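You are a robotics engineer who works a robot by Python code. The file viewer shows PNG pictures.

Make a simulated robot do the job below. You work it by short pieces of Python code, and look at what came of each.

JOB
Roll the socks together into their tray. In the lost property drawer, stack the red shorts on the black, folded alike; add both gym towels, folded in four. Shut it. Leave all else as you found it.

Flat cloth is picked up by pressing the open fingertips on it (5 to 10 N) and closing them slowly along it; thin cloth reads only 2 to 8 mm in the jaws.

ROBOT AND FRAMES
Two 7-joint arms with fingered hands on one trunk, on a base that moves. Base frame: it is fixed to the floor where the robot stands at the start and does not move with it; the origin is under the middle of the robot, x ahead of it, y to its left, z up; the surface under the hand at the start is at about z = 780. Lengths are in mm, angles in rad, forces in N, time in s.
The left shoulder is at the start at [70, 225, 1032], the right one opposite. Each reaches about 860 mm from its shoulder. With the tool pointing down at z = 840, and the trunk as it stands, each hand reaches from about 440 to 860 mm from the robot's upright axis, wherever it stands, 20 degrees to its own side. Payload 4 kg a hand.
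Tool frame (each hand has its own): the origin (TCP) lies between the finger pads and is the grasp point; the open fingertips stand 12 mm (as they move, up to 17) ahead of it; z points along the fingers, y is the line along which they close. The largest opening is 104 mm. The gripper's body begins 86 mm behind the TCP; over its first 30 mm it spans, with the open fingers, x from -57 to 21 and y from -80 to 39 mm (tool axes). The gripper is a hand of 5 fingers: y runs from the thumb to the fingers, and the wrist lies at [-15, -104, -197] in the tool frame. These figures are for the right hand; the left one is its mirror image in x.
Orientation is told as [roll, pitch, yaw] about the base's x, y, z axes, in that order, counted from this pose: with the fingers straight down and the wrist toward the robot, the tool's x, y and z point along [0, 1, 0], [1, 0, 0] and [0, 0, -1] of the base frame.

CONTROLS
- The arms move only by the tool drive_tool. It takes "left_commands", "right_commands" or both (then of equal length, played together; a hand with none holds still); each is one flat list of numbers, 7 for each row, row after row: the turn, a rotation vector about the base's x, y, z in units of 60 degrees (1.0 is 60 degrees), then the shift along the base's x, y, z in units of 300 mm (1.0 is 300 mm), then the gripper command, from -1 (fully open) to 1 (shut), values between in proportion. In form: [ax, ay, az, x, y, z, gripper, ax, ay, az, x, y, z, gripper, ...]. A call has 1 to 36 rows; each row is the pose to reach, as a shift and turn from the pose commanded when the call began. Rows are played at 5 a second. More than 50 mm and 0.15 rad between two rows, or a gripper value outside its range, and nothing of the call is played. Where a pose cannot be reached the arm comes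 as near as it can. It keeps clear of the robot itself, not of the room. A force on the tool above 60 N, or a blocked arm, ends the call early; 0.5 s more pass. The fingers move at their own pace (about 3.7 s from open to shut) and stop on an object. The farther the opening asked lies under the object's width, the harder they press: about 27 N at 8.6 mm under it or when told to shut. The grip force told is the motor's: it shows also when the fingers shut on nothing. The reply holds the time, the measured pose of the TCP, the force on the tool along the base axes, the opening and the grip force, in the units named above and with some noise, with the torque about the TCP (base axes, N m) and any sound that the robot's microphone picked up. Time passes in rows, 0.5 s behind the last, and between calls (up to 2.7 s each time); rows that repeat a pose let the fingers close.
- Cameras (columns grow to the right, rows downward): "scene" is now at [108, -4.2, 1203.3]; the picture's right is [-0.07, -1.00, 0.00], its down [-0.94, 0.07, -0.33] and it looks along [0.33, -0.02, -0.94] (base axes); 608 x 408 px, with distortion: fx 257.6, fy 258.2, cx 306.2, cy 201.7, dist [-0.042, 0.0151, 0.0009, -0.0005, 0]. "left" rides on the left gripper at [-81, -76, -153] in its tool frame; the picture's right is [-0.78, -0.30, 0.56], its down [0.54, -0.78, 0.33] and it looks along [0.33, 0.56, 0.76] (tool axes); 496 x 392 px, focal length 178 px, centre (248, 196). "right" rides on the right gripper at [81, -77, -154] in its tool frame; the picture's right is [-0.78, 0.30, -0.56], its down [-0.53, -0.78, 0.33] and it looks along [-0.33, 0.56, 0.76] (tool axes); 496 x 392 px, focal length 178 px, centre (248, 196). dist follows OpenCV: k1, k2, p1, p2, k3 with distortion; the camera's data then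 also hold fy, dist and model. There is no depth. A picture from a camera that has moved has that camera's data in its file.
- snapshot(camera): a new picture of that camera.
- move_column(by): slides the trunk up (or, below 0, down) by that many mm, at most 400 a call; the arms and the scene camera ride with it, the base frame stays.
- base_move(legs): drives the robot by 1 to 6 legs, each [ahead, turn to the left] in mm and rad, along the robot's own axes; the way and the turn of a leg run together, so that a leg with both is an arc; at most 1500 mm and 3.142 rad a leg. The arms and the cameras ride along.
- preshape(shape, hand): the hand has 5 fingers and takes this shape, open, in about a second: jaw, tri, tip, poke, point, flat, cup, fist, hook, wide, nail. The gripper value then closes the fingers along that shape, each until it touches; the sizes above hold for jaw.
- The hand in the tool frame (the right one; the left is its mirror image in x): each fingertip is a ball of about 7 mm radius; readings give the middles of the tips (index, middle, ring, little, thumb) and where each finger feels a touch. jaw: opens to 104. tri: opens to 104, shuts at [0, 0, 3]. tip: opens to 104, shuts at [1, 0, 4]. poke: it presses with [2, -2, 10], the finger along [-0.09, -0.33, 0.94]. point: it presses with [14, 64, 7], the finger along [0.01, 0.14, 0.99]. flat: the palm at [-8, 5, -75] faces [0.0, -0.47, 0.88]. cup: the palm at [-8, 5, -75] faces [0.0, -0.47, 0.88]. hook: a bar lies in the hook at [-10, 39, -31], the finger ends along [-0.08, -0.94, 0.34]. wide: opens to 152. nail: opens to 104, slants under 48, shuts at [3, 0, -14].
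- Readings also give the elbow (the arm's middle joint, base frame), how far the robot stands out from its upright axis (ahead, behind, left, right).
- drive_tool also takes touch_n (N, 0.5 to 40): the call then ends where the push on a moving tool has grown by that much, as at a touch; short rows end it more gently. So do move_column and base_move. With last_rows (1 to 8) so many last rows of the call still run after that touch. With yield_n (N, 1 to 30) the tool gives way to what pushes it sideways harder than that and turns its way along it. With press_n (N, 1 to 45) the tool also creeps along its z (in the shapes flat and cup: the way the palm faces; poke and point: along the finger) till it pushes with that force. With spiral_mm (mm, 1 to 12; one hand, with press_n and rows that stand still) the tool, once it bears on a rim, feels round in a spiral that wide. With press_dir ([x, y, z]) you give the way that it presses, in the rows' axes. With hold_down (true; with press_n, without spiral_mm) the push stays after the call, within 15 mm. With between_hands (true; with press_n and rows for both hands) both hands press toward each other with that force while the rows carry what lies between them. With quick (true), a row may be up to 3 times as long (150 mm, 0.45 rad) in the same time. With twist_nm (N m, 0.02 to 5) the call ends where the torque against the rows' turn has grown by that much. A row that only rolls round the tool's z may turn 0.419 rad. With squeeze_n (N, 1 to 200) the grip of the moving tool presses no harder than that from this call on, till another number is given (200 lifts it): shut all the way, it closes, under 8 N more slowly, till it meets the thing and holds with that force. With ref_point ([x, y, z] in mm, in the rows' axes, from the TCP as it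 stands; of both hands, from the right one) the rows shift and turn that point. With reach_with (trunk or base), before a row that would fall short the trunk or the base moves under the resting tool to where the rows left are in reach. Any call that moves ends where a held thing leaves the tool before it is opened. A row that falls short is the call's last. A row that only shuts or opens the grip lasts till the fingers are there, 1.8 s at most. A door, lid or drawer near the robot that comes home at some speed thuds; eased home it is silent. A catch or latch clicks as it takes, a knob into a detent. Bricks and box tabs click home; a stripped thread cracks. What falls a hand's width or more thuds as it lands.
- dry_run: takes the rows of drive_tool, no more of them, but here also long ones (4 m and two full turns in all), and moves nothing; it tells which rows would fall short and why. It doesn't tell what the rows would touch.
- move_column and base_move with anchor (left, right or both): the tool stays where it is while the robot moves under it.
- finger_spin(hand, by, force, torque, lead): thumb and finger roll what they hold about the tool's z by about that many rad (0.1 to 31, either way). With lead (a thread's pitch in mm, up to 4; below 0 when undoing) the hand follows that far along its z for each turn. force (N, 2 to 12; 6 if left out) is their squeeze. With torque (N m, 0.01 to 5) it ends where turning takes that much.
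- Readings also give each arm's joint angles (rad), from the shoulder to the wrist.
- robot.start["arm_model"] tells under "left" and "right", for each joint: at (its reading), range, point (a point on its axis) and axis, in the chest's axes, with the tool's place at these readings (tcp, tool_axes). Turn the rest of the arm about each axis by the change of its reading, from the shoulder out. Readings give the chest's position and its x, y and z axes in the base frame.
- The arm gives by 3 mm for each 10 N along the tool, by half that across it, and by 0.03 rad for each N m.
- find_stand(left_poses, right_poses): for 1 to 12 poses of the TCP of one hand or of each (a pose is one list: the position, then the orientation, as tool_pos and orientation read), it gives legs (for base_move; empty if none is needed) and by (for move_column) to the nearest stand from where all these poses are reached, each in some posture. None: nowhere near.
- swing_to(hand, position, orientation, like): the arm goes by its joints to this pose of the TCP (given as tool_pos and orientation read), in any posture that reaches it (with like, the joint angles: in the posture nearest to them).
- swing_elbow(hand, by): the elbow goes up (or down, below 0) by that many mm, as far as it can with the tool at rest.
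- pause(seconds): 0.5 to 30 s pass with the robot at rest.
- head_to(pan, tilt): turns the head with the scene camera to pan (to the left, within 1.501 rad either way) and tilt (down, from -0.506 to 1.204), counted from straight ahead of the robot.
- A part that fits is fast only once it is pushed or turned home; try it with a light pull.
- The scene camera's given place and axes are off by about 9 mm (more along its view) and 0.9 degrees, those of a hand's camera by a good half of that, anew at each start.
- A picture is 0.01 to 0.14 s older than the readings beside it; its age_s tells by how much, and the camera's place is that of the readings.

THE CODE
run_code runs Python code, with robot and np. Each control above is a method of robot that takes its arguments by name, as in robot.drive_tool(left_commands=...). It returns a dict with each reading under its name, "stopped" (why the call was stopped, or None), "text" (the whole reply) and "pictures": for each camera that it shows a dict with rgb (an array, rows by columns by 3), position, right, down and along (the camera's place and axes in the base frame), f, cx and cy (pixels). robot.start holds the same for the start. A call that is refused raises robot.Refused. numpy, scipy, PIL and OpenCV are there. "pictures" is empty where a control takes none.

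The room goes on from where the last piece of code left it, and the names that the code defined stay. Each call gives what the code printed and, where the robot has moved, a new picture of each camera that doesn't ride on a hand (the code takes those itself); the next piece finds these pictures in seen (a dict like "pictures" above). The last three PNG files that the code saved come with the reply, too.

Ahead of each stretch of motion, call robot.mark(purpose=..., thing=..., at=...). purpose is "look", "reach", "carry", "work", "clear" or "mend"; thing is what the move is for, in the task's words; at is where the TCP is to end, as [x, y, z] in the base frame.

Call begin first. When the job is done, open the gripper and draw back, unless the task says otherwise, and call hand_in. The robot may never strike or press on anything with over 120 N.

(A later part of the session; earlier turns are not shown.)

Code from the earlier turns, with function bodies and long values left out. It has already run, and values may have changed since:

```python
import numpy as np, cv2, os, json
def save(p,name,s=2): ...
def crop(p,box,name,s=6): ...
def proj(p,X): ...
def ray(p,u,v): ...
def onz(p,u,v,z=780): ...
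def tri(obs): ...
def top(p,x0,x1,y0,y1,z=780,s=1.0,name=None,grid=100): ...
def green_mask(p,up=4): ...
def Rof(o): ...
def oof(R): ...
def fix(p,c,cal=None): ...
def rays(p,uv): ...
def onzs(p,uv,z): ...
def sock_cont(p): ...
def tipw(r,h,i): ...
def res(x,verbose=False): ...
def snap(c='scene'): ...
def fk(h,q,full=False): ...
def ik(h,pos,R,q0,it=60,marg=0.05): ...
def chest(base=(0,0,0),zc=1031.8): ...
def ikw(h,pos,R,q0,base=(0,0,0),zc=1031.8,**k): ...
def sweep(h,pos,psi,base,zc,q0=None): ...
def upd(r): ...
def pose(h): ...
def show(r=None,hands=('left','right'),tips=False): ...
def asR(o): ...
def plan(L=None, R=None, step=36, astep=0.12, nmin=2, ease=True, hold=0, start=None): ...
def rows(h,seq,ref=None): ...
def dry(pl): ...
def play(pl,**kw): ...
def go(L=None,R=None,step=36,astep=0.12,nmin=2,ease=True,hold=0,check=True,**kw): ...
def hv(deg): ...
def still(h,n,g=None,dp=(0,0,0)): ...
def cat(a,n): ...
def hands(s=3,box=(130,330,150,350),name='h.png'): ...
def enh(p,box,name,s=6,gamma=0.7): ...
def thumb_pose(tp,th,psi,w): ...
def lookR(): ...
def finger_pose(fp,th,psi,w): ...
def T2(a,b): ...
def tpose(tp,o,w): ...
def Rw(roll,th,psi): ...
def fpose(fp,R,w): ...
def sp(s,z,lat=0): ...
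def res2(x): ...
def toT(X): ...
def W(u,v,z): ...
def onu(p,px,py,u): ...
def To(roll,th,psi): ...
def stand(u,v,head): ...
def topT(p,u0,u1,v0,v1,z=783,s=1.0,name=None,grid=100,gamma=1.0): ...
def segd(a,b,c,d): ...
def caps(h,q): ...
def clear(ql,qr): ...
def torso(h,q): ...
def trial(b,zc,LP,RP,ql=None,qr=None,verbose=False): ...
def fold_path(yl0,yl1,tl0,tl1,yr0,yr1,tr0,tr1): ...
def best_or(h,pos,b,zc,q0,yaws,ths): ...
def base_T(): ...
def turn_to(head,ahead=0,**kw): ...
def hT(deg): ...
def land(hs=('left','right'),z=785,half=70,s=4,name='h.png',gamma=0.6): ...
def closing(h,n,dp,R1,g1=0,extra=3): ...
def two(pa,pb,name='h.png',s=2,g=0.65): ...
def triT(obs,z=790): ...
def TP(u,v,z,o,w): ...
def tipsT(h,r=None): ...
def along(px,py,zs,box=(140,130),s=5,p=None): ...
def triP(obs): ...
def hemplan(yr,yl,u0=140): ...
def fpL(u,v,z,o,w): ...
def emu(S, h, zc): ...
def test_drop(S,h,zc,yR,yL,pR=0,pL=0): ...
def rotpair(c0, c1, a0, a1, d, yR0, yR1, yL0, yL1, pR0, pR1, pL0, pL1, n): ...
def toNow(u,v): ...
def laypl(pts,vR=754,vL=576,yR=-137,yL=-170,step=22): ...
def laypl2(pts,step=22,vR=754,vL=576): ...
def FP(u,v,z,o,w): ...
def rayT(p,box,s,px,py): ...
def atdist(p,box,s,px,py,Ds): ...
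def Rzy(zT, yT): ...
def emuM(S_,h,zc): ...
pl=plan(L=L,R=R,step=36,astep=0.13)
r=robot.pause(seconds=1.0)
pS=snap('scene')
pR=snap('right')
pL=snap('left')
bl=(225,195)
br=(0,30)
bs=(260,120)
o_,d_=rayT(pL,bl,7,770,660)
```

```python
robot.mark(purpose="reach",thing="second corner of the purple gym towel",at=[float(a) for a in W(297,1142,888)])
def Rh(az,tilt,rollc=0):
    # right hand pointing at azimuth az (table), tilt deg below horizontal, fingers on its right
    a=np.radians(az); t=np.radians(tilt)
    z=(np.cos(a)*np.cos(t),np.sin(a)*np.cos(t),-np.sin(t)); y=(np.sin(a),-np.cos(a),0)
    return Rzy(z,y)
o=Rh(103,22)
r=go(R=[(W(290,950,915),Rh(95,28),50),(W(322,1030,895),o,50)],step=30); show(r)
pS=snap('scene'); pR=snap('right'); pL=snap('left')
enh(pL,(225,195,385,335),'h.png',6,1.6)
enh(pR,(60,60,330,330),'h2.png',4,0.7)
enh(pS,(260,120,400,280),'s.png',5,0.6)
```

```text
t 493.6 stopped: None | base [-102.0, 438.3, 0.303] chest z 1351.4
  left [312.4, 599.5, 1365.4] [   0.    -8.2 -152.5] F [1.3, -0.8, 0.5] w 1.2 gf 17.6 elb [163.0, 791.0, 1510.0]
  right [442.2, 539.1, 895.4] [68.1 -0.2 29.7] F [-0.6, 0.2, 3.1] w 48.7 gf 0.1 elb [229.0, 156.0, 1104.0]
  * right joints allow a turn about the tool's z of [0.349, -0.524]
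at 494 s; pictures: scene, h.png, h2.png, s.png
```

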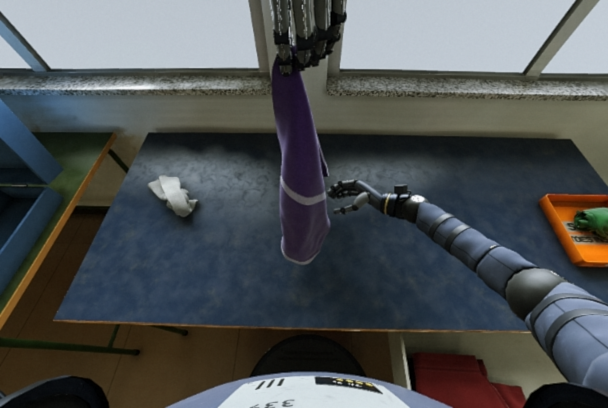

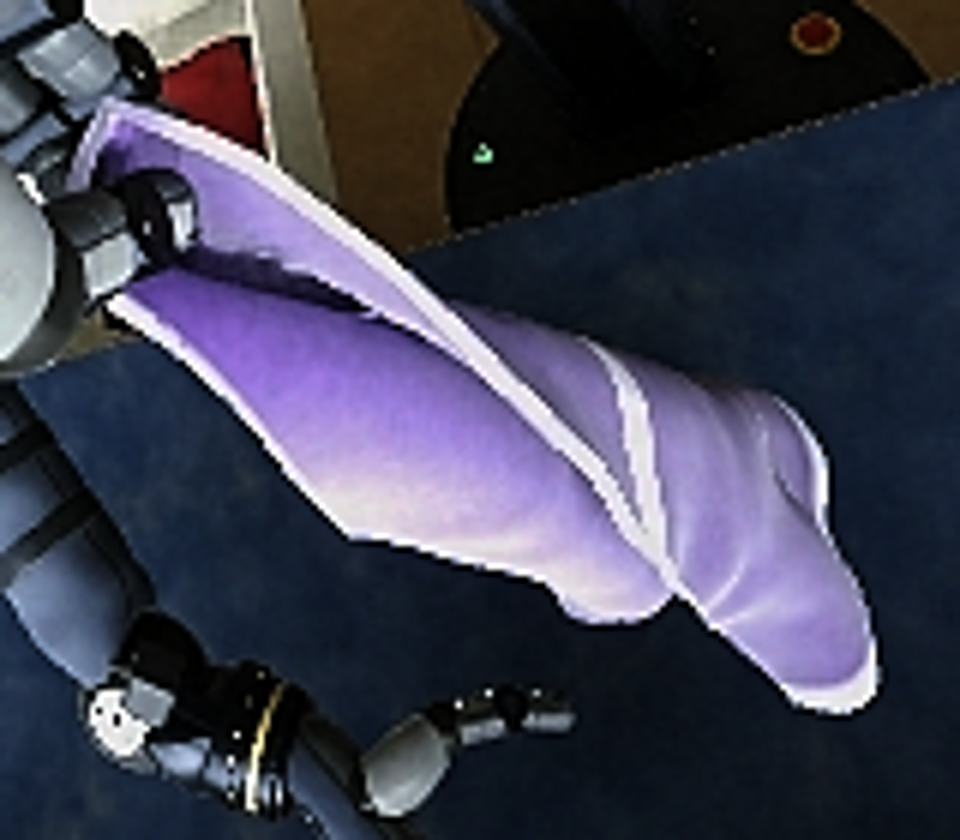

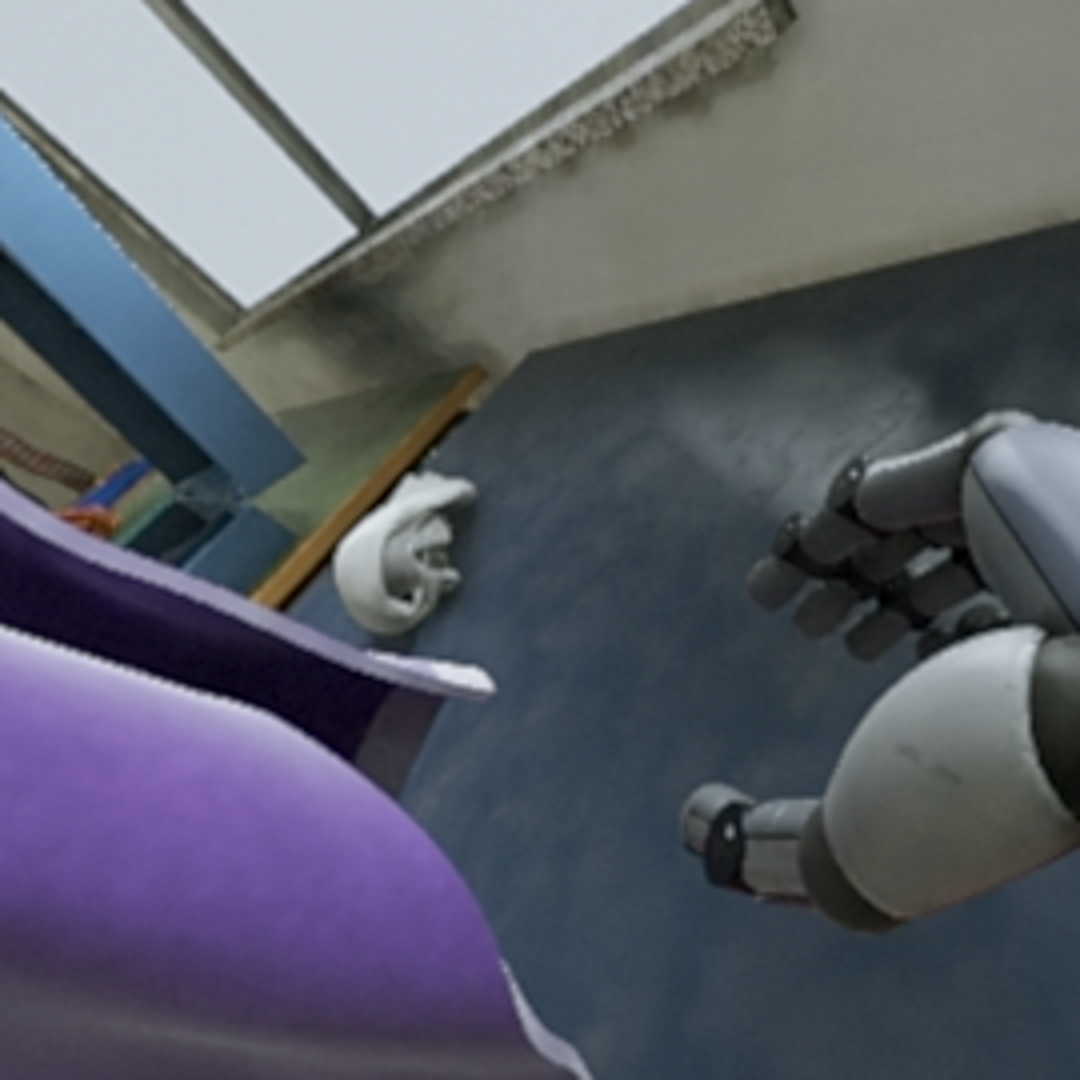

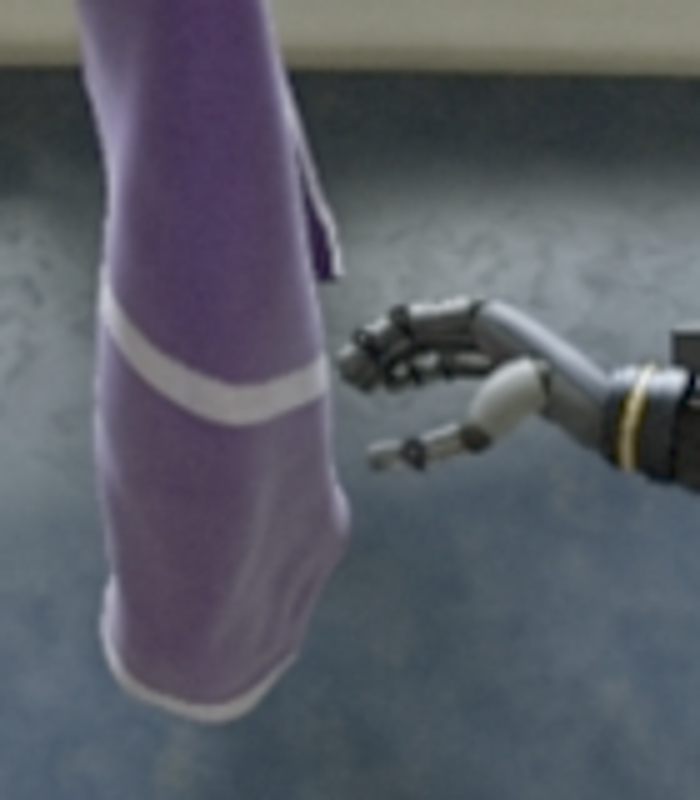

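```python
bl=(225,195); br=(60,60)
print('D',triP([(pL,bl,6,(790,697)),(pR,br,4,(447,692))]))
print('bandtop',triP([(pL,bl,6,(780,683)),(pR,br,4,(388,675))]))
print('bulge',triP([(pL,bl,6,(840,713)),(pR,br,4,(495,688))]))
print('up',triP([(pL,bl,6,(708,622)),(pR,br,4,(100,560))]))
print(np.round(toT(np.array(pR['position']))),tipsT('right'))
```

```text
D (array([ 291.5, 1131.5,  916.3]), [2.8, 2.8])
bandtop (array([ 286.6, 1132.7,  934.5]), [2.9, 2.9])
bulge (array([ 300.2, 1145.1,  895.5]), [1.2, 1.2])
up (array([ 270.6, 1127.9, 1007. ]), [1.2, 1.2])
[ 278.  910. 1030.] [[352.0, 1044.1, 898.9], [353.1, 1037.5, 884.1], [356.3, 1029.0, 870.0], [361.6, 1012.1, 860.4], [290.5, 1026.4, 894.4]]
at 494 s; pictures: none, as the robot has not moved
```

```python
o=Rh(112,22)
r=go(R=[(W(308,1080,920),Rh(110,22),44),(W(296,1118,930),o,42),(W(293,1147,931),o,40)],step=20); show(r); print(tipsT('right'))
pR=snap('right'); pL=snap('left')
enh(pL,(265,235,385,335),'h.png',7,1.6)
enh(pR,(130,110,330,310),'h2.png',5,0.7)
```

```text
t 499.2 stopped: None | base [-102.0, 438.3, 0.303] chest z 1351.4
  left [312.3, 599.2, 1365.3] [   0.    -8.2 -152.6] F [1.4, -0.9, 0.7] w 1.2 gf 18.3 elb [163.0, 791.0, 1510.0]
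  right [380.3, 641.1, 931.5] [68.1  0.  38.4] F [-0.8, 0.7, 0.9] w 40.6 gf 0.2 elb [249.0, 194.0, 1110.0]
  * right joints allow a turn about the tool's z of [0.175, -0.698]
[[315.3, 1162.8, 935.4], [317.6, 1155.6, 919.7], [322.0, 1147.7, 905.5], [329.9, 1131.9, 896.3], [265.6, 1138.5, 930.9]]
at 500 s; pictures: scene, h.png, h2.png
```

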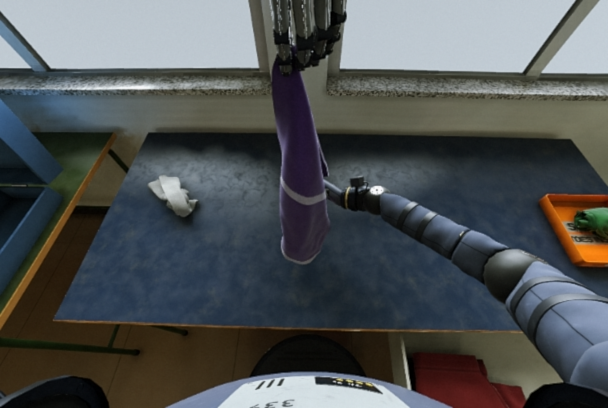

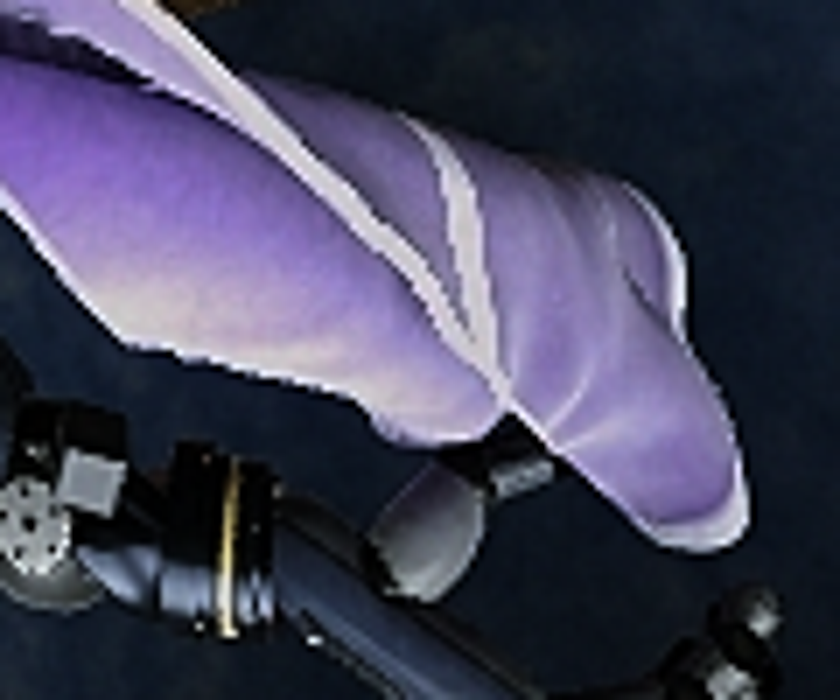

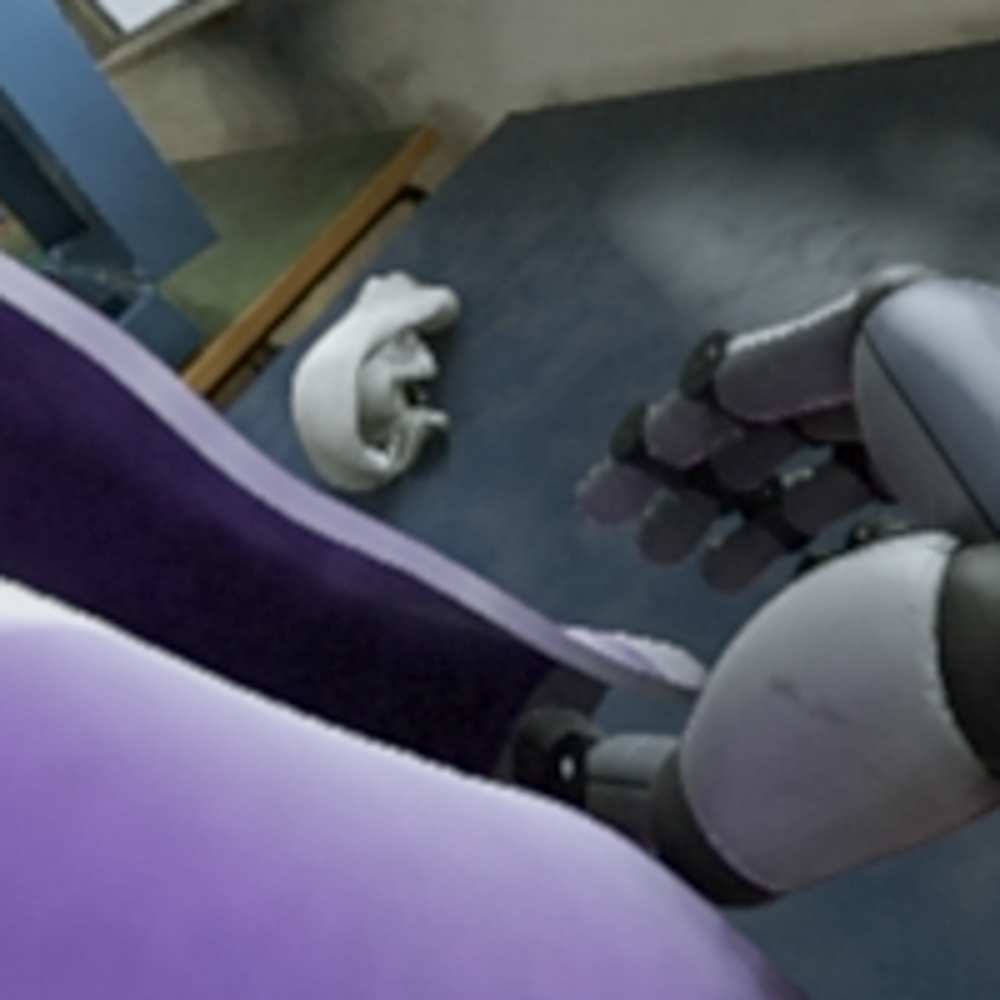

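```python
seq=[(W(293-0.3*i,1147+0.7*i,931-0.4*i),o,w) for i,w in enumerate(np.linspace(35,0,8))]+[(W(291,1152,928),o,0)]*2
r=play({'right':seq},squeeze_n=18); show(r,tips=True)
pR=snap('right'); pL=snap('left')
enh(pL,(265,235,385,335),'h.png',6,1.6)
enh(pR,(130,110,330,310),'h2.png',4,0.7)
```

```text
t 503.3 stopped: None | base [-102.0, 438.3, 0.303] chest z 1351.3
  left [312.3, 599.4, 1365.4] [   0.    -8.2 -152.5] F [1.3, -0.9, 0.8] w 1.2 gf 18.0 elb [163.0, 791.0, 1510.0]
    tips [[-8.0, 9.1, 4.7], [11.8, 6.5, 3.6], [28.2, 2.7, 1.0], [42.6, 5.1, -12.4], [-4.5, -4.5, 2.5]] q [2.091, 0.148, -1.871, 1.049, 2.852, -2.012, -1.918]
  right [376.9, 646.2, 927.6] [67.9  0.1 38.7] F [-0.3, 1.4, 1.8] w 7.0 gf 18.3 elb [249.0, 199.0, 1108.0]
    tips [[7.1, 10.8, 3.8], [-10.1, 8.8, 3.4], [-27.4, 6.4, 0.1], [-41.1, 8.5, -12.4], [1.2, -2.8, -0.3]] q [0.649, 0.398, -1.166, 1.145, -0.771, 0.525, 2.728]
  * right joints allow a turn about the tool's z of [0.175, -0.698]
at 504 s; pictures: scene, h.png, h2.png
```

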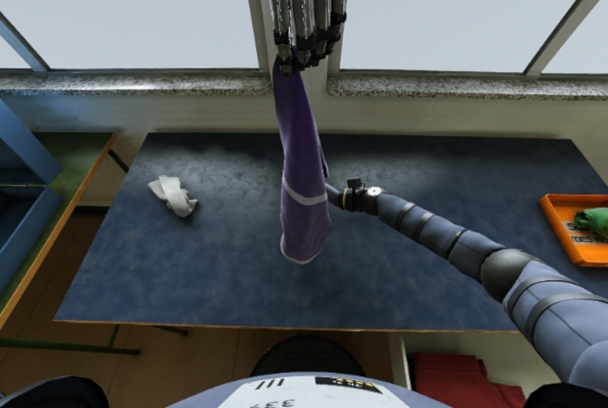

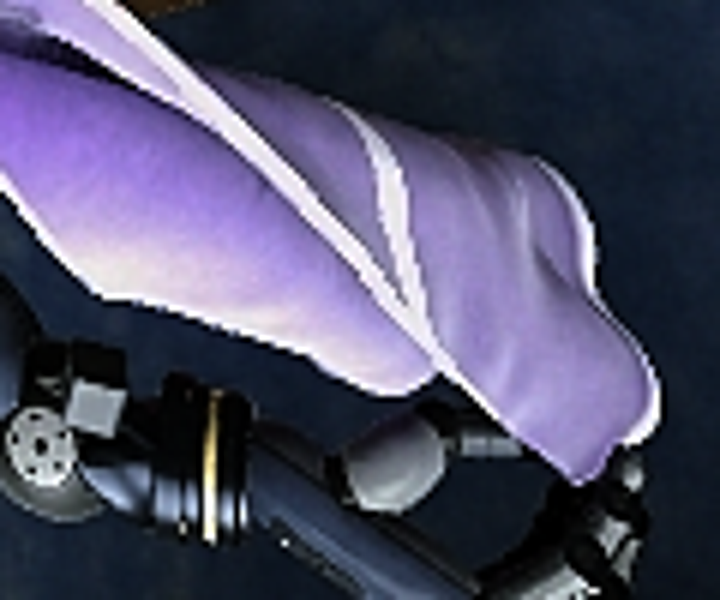

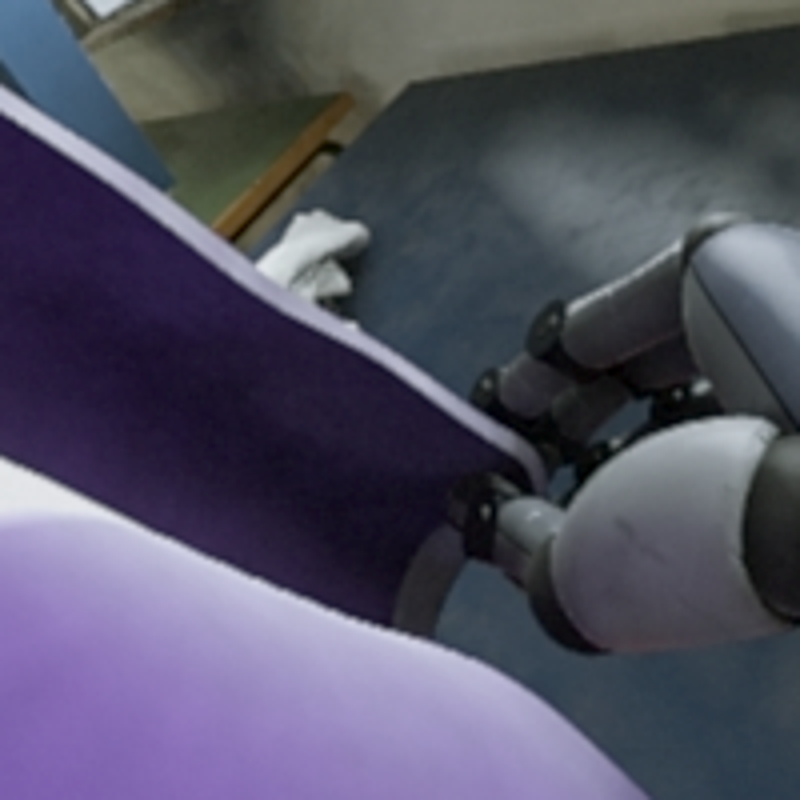

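```python
robot.mark(purpose="mend",thing="second corner of the purple gym towel",at=[float(a) for a in W(240,1072,1140)])
o=Rh(112,22)
r=play({'right':[(W(291,1151-1.5*i,928),o,32) for i in range(5)]})
pl=plan(R=[(W(305,1085,930),Rh(108,22),32),(W(300,1000,990),Rh(92,22),30),(W(245,975,1100),Rh(82,20),28),(W(232,1000,1138),Rh(80,18),26)],step=30); ok=dry(pl); print(ok)
if ok[0]:
    r=play(pl); show(r,tips=True)
    pS=snap('scene'); pR=snap('right'); pL=snap('left')
    enh(pL,(225,195,385,335),'h.png',6,1.6)
    enh(pR,(100,80,330,330),'h2.png',4,0.6)
    enh(pS,(270,100,390,230),'s.png',7,0.55)
```

```text
(True, 13, ['every row is in reach'])
t 508.7 stopped: None | base [-102.0, 438.3, 0.303] chest z 1351.9
  left [312.4, 599.6, 1365.2] [   0.    -8.2 -152.5] F [1.4, -1.0, 0.2] w 1.2 gf 17.8 elb [163.0, 791.0, 1510.0]
    tips [[-8.0, 9.1, 4.7], [11.8, 6.5, 3.6], [28.2, 2.7, 1.0], [42.6, 5.1, -12.4], [-4.5, -4.5, 2.5]] q [2.089, 0.148, -1.871, 1.051, 2.852, -2.011, -1.918]
  right [363.9, 483.3, 1138.5] [71.9 -0.1  6.3] F [0.7, -1.0, 1.3] w 26.7 gf 0.1 elb [191.0, -14.0, 1229.0]
    tips [[5.9, 20.4, 4.5], [-10.7, 20.0, 3.6], [-27.0, 21.1, 0.0], [-42.7, 23.2, -12.0], [0.0, -20.3, 2.8]] q [0.483, 1.169, -1.004, 2.285, -0.127, -0.347, 2.546]
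  * right joints allow a turn about the tool's z of [2.967, -6.283]
at 510 s; pictures: scene, h.png, h2.png, s.png
```

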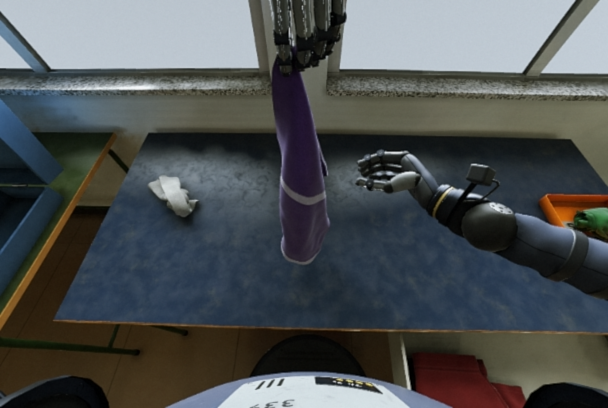

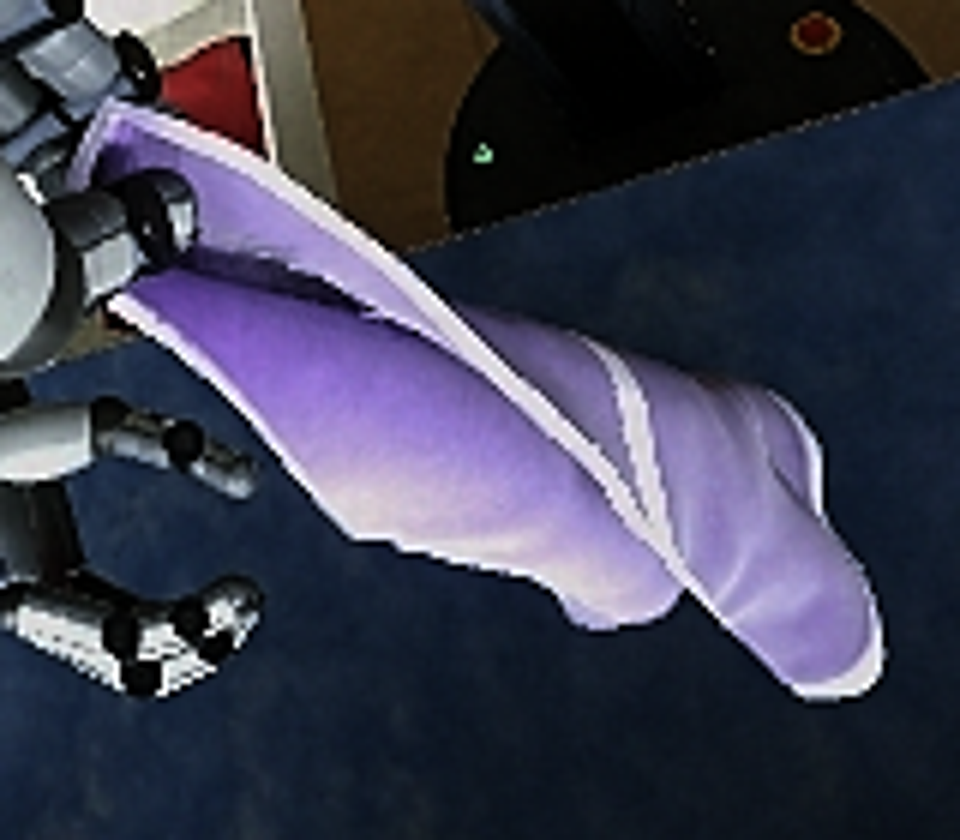

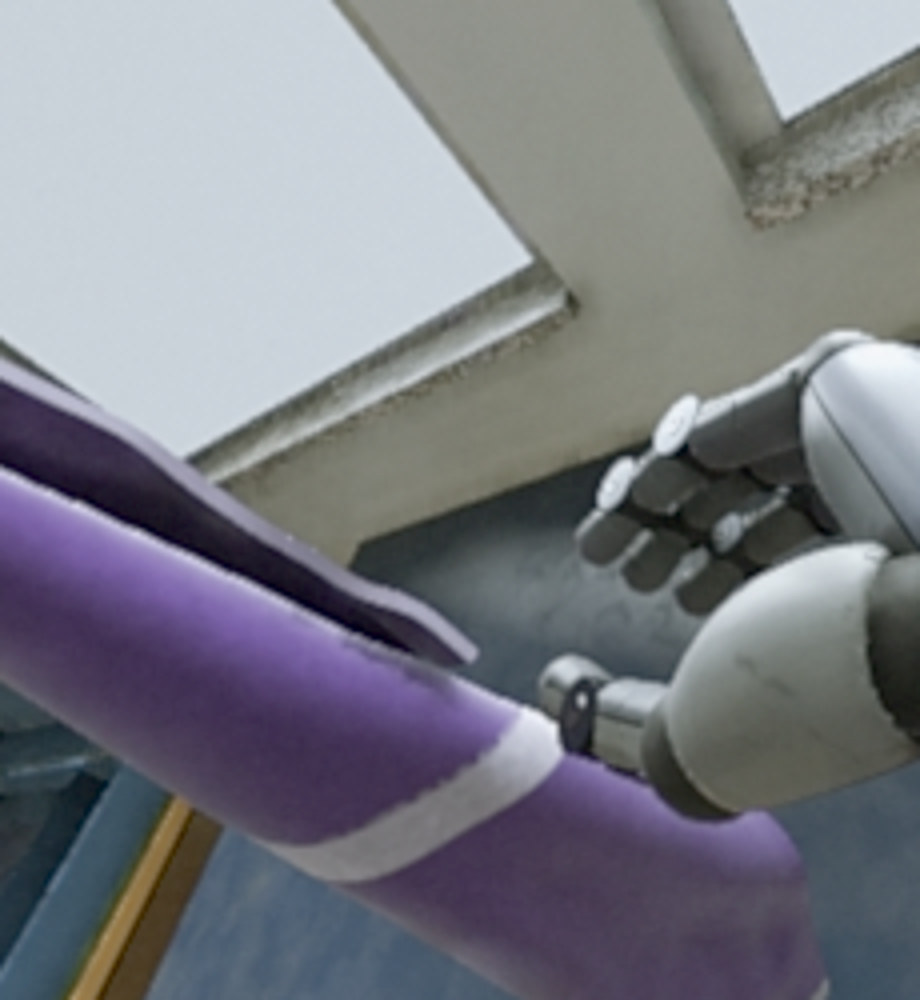

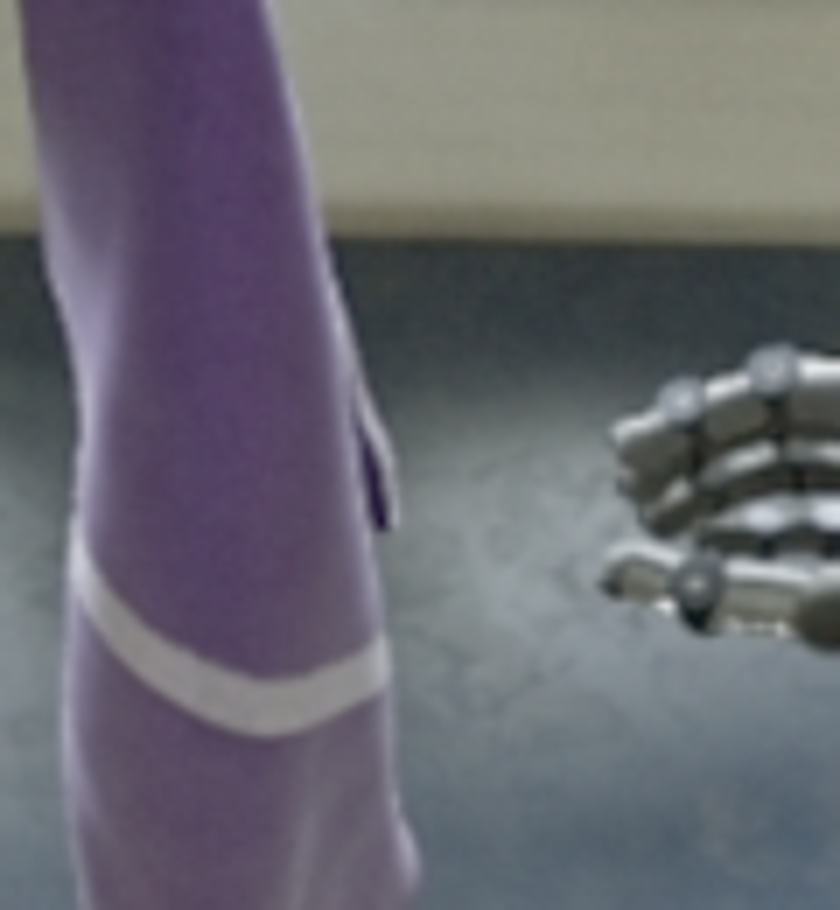

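```python
bl=(225,195); br=(100,80); bs=(270,100)
print('thumb',triP([(pL,bl,6,(237,478)),(pS,bs,7,(628,575))]),triP([(pL,bl,6,(237,478)),(pR,br,4,(568,683))]),tipsT('right')[4])
print('B LS',triP([(pL,bl,6,(350,535)),(pS,bs,7,(393,470))]),triP([(pL,bl,6,(350,535)),(pS,bs,7,(395,522))]))
print('B LR',triP([(pL,bl,6,(350,535)),(pR,br,4,(400,597))]),triP([(pL,bl,6,(350,535)),(pR,br,4,(472,655))]))
print('B SR',triP([(pS,bs,7,(393,470)),(pR,br,4,(400,597))]),triP([(pS,bs,7,(395,522)),(pR,br,4,(472,655))]))
print('BC',triP([(pL,bl,6,(530,578)),(pR,br,4,(472,655))]),triP([(pL,bl,6,(600,628)),(pR,br,4,(472,655))]))
print('stripe sil',triP([(pS,bs,7,(385,660)),(pR,br,4,(545,730))]))
```

```text
thumb (array([ 211. , 1006.2, 1139.8]), [0.6, 0.6]) (array([ 212.7, 1005.2, 1140.8]), [1.6, 1.6]) [212.1, 1006.1, 1137.6]
B LS (array([ 238.5, 1064.1, 1154.8]), [7.6, 7.6]) (array([ 234.9, 1060. , 1139.6]), [10.8, 10.8])
B LR (array([ 240.6, 1058.5, 1158.5]), [0.9, 0.9]) (array([ 234.7, 1047.7, 1134.5]), [2.9, 2.9])
B SR (array([ 243.8, 1070.2, 1148.7]), [3.8, 3.8]) (array([ 243.9, 1067.9, 1118.6]), [0.7, 0.7])
BC (array([ 256.7, 1093.1, 1097. ]), [1.6, 1.6]) (array([ 270.3, 1109.3, 1082. ]), [1.8, 1.8])
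stripe sil (array([ 233.6, 1069. , 1071.2]), [3.9, 3.9])
at 510 s; pictures: none, as the robot has not moved
```

```python
o=Rh(78,18)
r=go(R=[TP(222,1035,1146,o,26),TP(230,1062,1147,o,26),TP(236,1082,1147,o,26)],step=14); show(r,('right',)); print(tipsT('right'))
pS=snap('scene'); pR=snap('right'); pL=snap('left')
enh(pL,(235,235,345,325),'h.png',7,1.6)
enh(pR,(160,150,320,310),'h2.png',6,0.55)
```

```text
t 514.5 stopped: None | base [-102.0, 438.3, 0.303] chest z 1351.0
  right [365.8, 562.1, 1147.3] [72.   0.   4.9] F [-0.5, -1.1, 1.7] w 26.7 gf 0.1 elb [239.0, 54.0, 1184.0]
  * right joints allow a turn about the tool's z of [1.745, -6.283]
[[277.2, 1076.6, 1151.5], [275.6, 1070.8, 1136.0], [274.9, 1062.3, 1121.6], [273.7, 1046.0, 1110.4], [235.8, 1082.7, 1146.6]]
at 515 s; pictures: scene, h.png, h2.png
```

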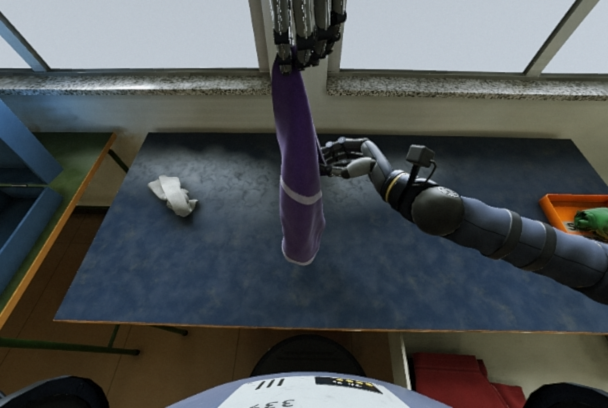

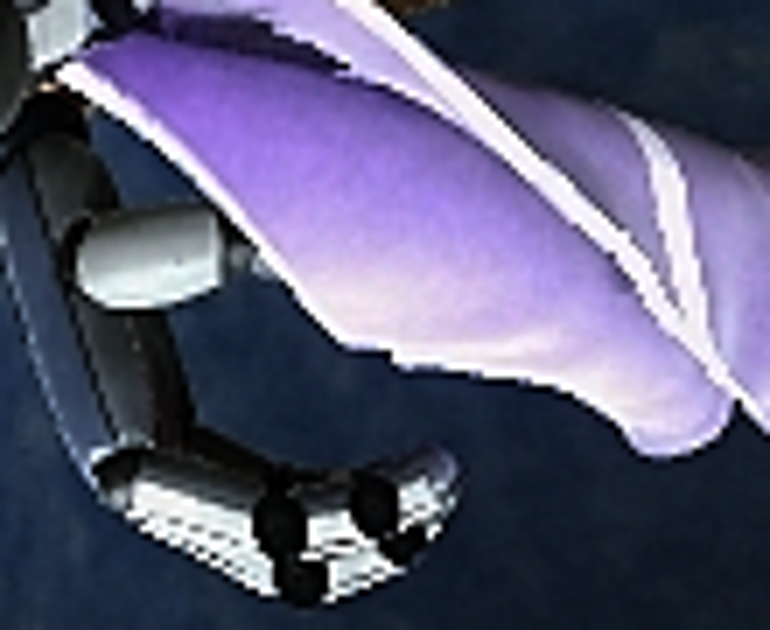

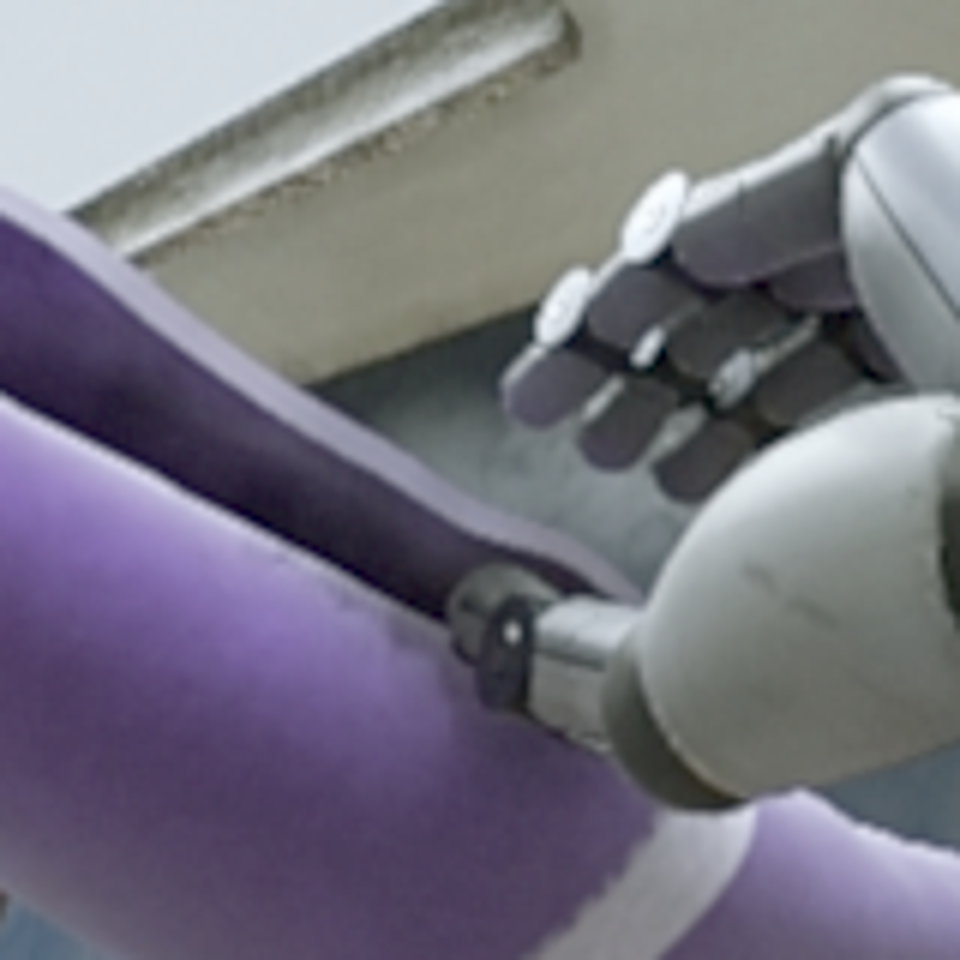

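```python
bl=(235,235); br=(160,150)
for a in [(345,347),(300,300),(250,245)]:
    best=None
    for b in [(300,400),(380,460),(460,515),(530,540),(580,565),(630,595)]:
        t=triP([(pL,bl,7,a),(pR,br,6,b)])
        print(a,b,t)
```

```text
(345, 347) (300, 400) (array([ 247.9, 1079.9, 1197.9]), [1.3, 1.3])
(345, 347) (380, 460) (array([ 245.1, 1074.2, 1185.2]), [2.1, 2.1])
(345, 347) (460, 515) (array([ 242.5, 1068.4, 1172.4]), [2.7, 2.7])
(345, 347) (530, 540) (array([ 241.7, 1063. , 1162.6]), [1.7, 1.7])
(345, 347) (580, 565) (array([ 240.6, 1059.2, 1154.9]), [1.5, 1.5])
(345, 347) (630, 595) (array([ 239.1, 1055.2, 1146.6]), [1.6, 1.6])
(300, 300) (300, 400) (array([ 238.2, 1071.4, 1204.7]), [1.1, 1.1])
(300, 300) (380, 460) (array([ 235.3, 1065.9, 1193.4]), [0.4, 0.4])
(300, 300) (460, 515) (array([ 232.7, 1060.4, 1182.1]), [0.0, 0.0])
(300, 300) (530, 540) (array([ 231.6, 1055.4, 1173.6]), [0.9, 0.9])
(300, 300) (580, 565) (array([ 230.4, 1051.8, 1166.9]), [1.2, 1.2])
(300, 300) (630, 595) (array([ 228.9, 1048.1, 1159.7]), [1.2, 1.2])
(250, 245) (300, 400) (array([ 226.6, 1061.6, 1212.6]), [4.1, 4.1])
(250, 245) (380, 460) (array([ 223.7, 1056.5, 1203. ]), [3.6, 3.6])
(250, 245) (460, 515) (array([ 221. , 1051.4, 1193.4]), [3.3, 3.3])
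(250, 245) (530, 540) (array([ 219.8, 1046.8, 1186.3]), [4.2, 4.2])
(250, 245) (580, 565) (array([ 218.6, 1043.5, 1180.7]), [4.5, 4.5])
(250, 245) (630, 595) (array([ 217.1, 1040.2, 1174.8]), [4.5, 4.5])
at 515 s; pictures: none, as the robot has not moved
```

```python
seq=[TP(236+0.8*i,1082-0.4*i,1147,o,w) for i,w in enumerate(np.linspace(22,2,5))]
seq+=[(seq[-1][0],o,0)]*3
r=play({'right':seq},squeeze_n=18); show(r,tips=True)
pR=snap('right'); pL=snap('left')
enh(pL,(235,235,345,325),'h.png',6,1.6)
enh(pR,(160,150,320,310),'h2.png',5,0.55)
print([np.round(toT(pose(h)[0])) for h in ('left','right')], np.linalg.norm(pose('left')[0]-pose('right')[0]))
```

```text
t 519.3 stopped: None | base [-102.0, 438.3, 0.303] chest z 1351.0
  left [312.3, 599.3, 1365.4] [   0.    -8.2 -152.5] F [1.1, -0.2, 0.3] w 1.2 gf 18.0 elb [163.0, 791.0, 1510.0]
    tips [[-8.0, 9.1, 4.7], [11.8, 6.5, 3.6], [28.2, 2.7, 1.0], [42.6, 5.1, -12.4], [-4.5, -4.5, 2.5]] q [2.091, 0.148, -1.871, 1.049, 2.852, -2.012, -1.916]
  right [356.3, 561.5, 1148.0] [72.   0.   4.4] F [0.5, 1.3, 2.0] w 0.0 gf 18.1 elb [235.0, 53.0, 1179.0]
    tips [[6.3, 3.2, 3.7], [-11.8, 1.6, 4.1], [-27.3, -1.1, 0.9], [-41.5, 2.2, -12.4], [0.0, -8.3, 4.0]] q [0.639, 0.895, -1.126, 2.274, -0.058, -0.635, 2.426]
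  * left_mean force [1.03, -0.29, 0.31]
  * right_mean force [0.58, 1.17, 2.01]
  * right joints allow a turn about the tool's z of [1.745, -6.283]
[array([ 215., 1126., 1365.]), array([ 247., 1077., 1148.])] 225.00577770359595
at 520 s; pictures: scene, h.png, h2.png
```

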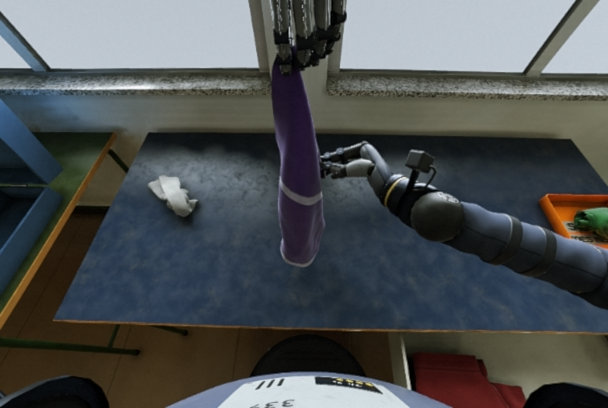

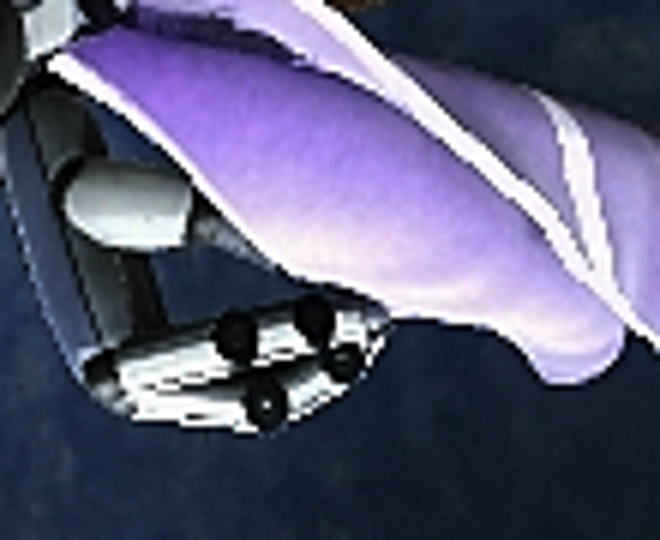

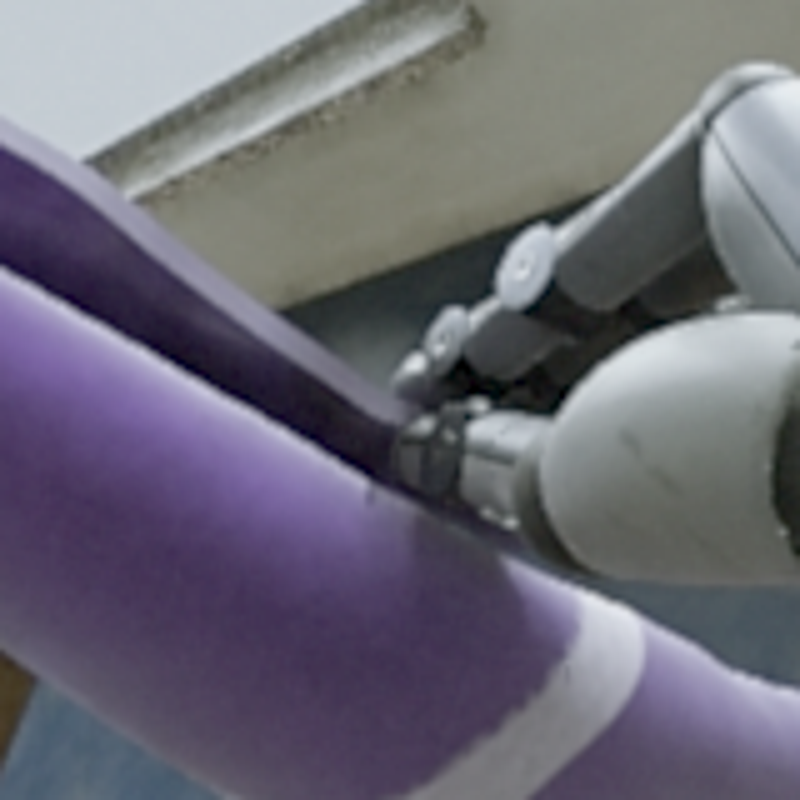

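```python
import copy
Pn,Rn=pose('right')
def cam_at(P,Rm,p=pR):
    q=dict(p); 
    q['position']=P+Rm@(Rn.T@(np.array(p['position'])-Pn))
    for k in ('right','down','along'): q[k]=Rm@(Rn.T@np.array(p[k]))
    return q
c1=cam_at(np.array([366.8,379.9,945.6]),Rzy((0.1,0.8,-0.6),(1,0,0)))
c2=cam_at(np.array([363.9,483.3,1138.5]),Rh(80,18))
print(np.round(toT(c1['position'])),np.round(toT(c2['position'])))
o1=(c1,(0,30),4,(62,155)); o1b=(c1,(0,30),4,(170,270))
oL=(pL,(225,195),7,(405,622))
for nm,o2 in [('kink',(c2,(100,80),4,(400,597))),('end',(c2,(100,80),4,(472,655))),('mid',(c2,(100,80),4,(360,580)))]:
    print(nm,'c1 kink',triP([o1,o2]),'c1 end',triP([o1b,o2]))
print('c1+L',triP([o1,oL]))
print('c1+S',triP([o1,(pS,(260,120),7,(478,390))]),triP([o1,(pS,(260,120),7,(470,320))]),triP([o1b,(pS,(260,120),7,(470,395))]))
pS=snap('scene'); enh(pS,(290,120,390,210),'s.png',9,0.5)
```

```text
[ 119.  837. 1099.] [ 142.  897. 1265.]
kink c1 kink (array([ 269.9, 1113.5, 1123.7]), [2.1, 2.1]) c1 end (array([ 292.2, 1154.1, 1097.4]), [4.1, 4.1])
end c1 kink (array([ 242.6, 1067.3, 1119.3]), [0.2, 0.2]) c1 end (array([ 256.7, 1093.3, 1097.4]), [1.1, 1.1])
mid c1 kink (array([ 283.9, 1141.9, 1126.1]), [1.0, 1.0]) c1 end (array([ 312. , 1193.6, 1097.1]), [3.0, 3.0])
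c1+L (array([ 230.8, 1038.3, 1117.1]), [3.1, 3.1])
c1+S (array([ 241.3, 1064.5, 1119. ]), [0.1, 0.1]) (array([ 252.2, 1070.7, 1125.1]), [8.4, 8.4]) (array([ 247.1, 1067.9, 1100.8]), [5.7, 5.7])
at 521 s; pictures: s.png
```

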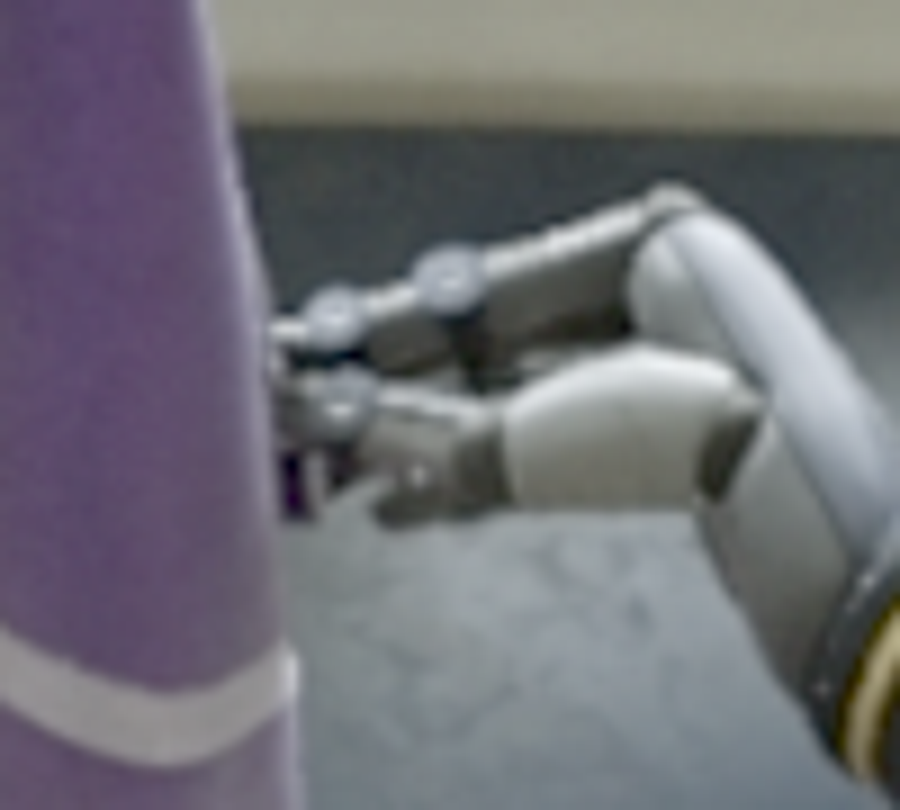

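```python
o=Rh(80,18)
seq=[TP(238,1079,1146-1.5*i,o,w) for i,w in enumerate((8,14,20,24))]
seq+=[TP(240+2.2*i,1083+4.5*i,1139-0.5*i,o,24) for i in range(5)]
r=play({'right':seq}); show(r,('right',)); print(tipsT('right'))
pS=snap('scene'); pR=snap('right'); pL=snap('left')
enh(pL,(235,235,345,325),'h.png',6,1.6)
enh(pR,(160,150,320,310),'h2.png',5,0.55)
enh(pS,(290,120,390,210),'s.png',8,0.5)
```

```text
t 523.5 stopped: None | base [-102.0, 438.3, 0.303] chest z 1350.7
  right [371.4, 585.6, 1137.6] [72.   0.   6.6] F [-0.6, 0.1, 2.3] w 25.5 gf 0.0 elb [251.0, 74.0, 1176.0]
  * right joints allow a turn about the tool's z of [2.967, -6.283]
[[287.5, 1097.9, 1142.2], [287.1, 1092.3, 1126.7], [286.6, 1084.4, 1112.3], [284.1, 1068.4, 1099.9], [249.0, 1101.6, 1136.9]]
at 524 s; pictures: scene, h.png, h2.png, s.png
```

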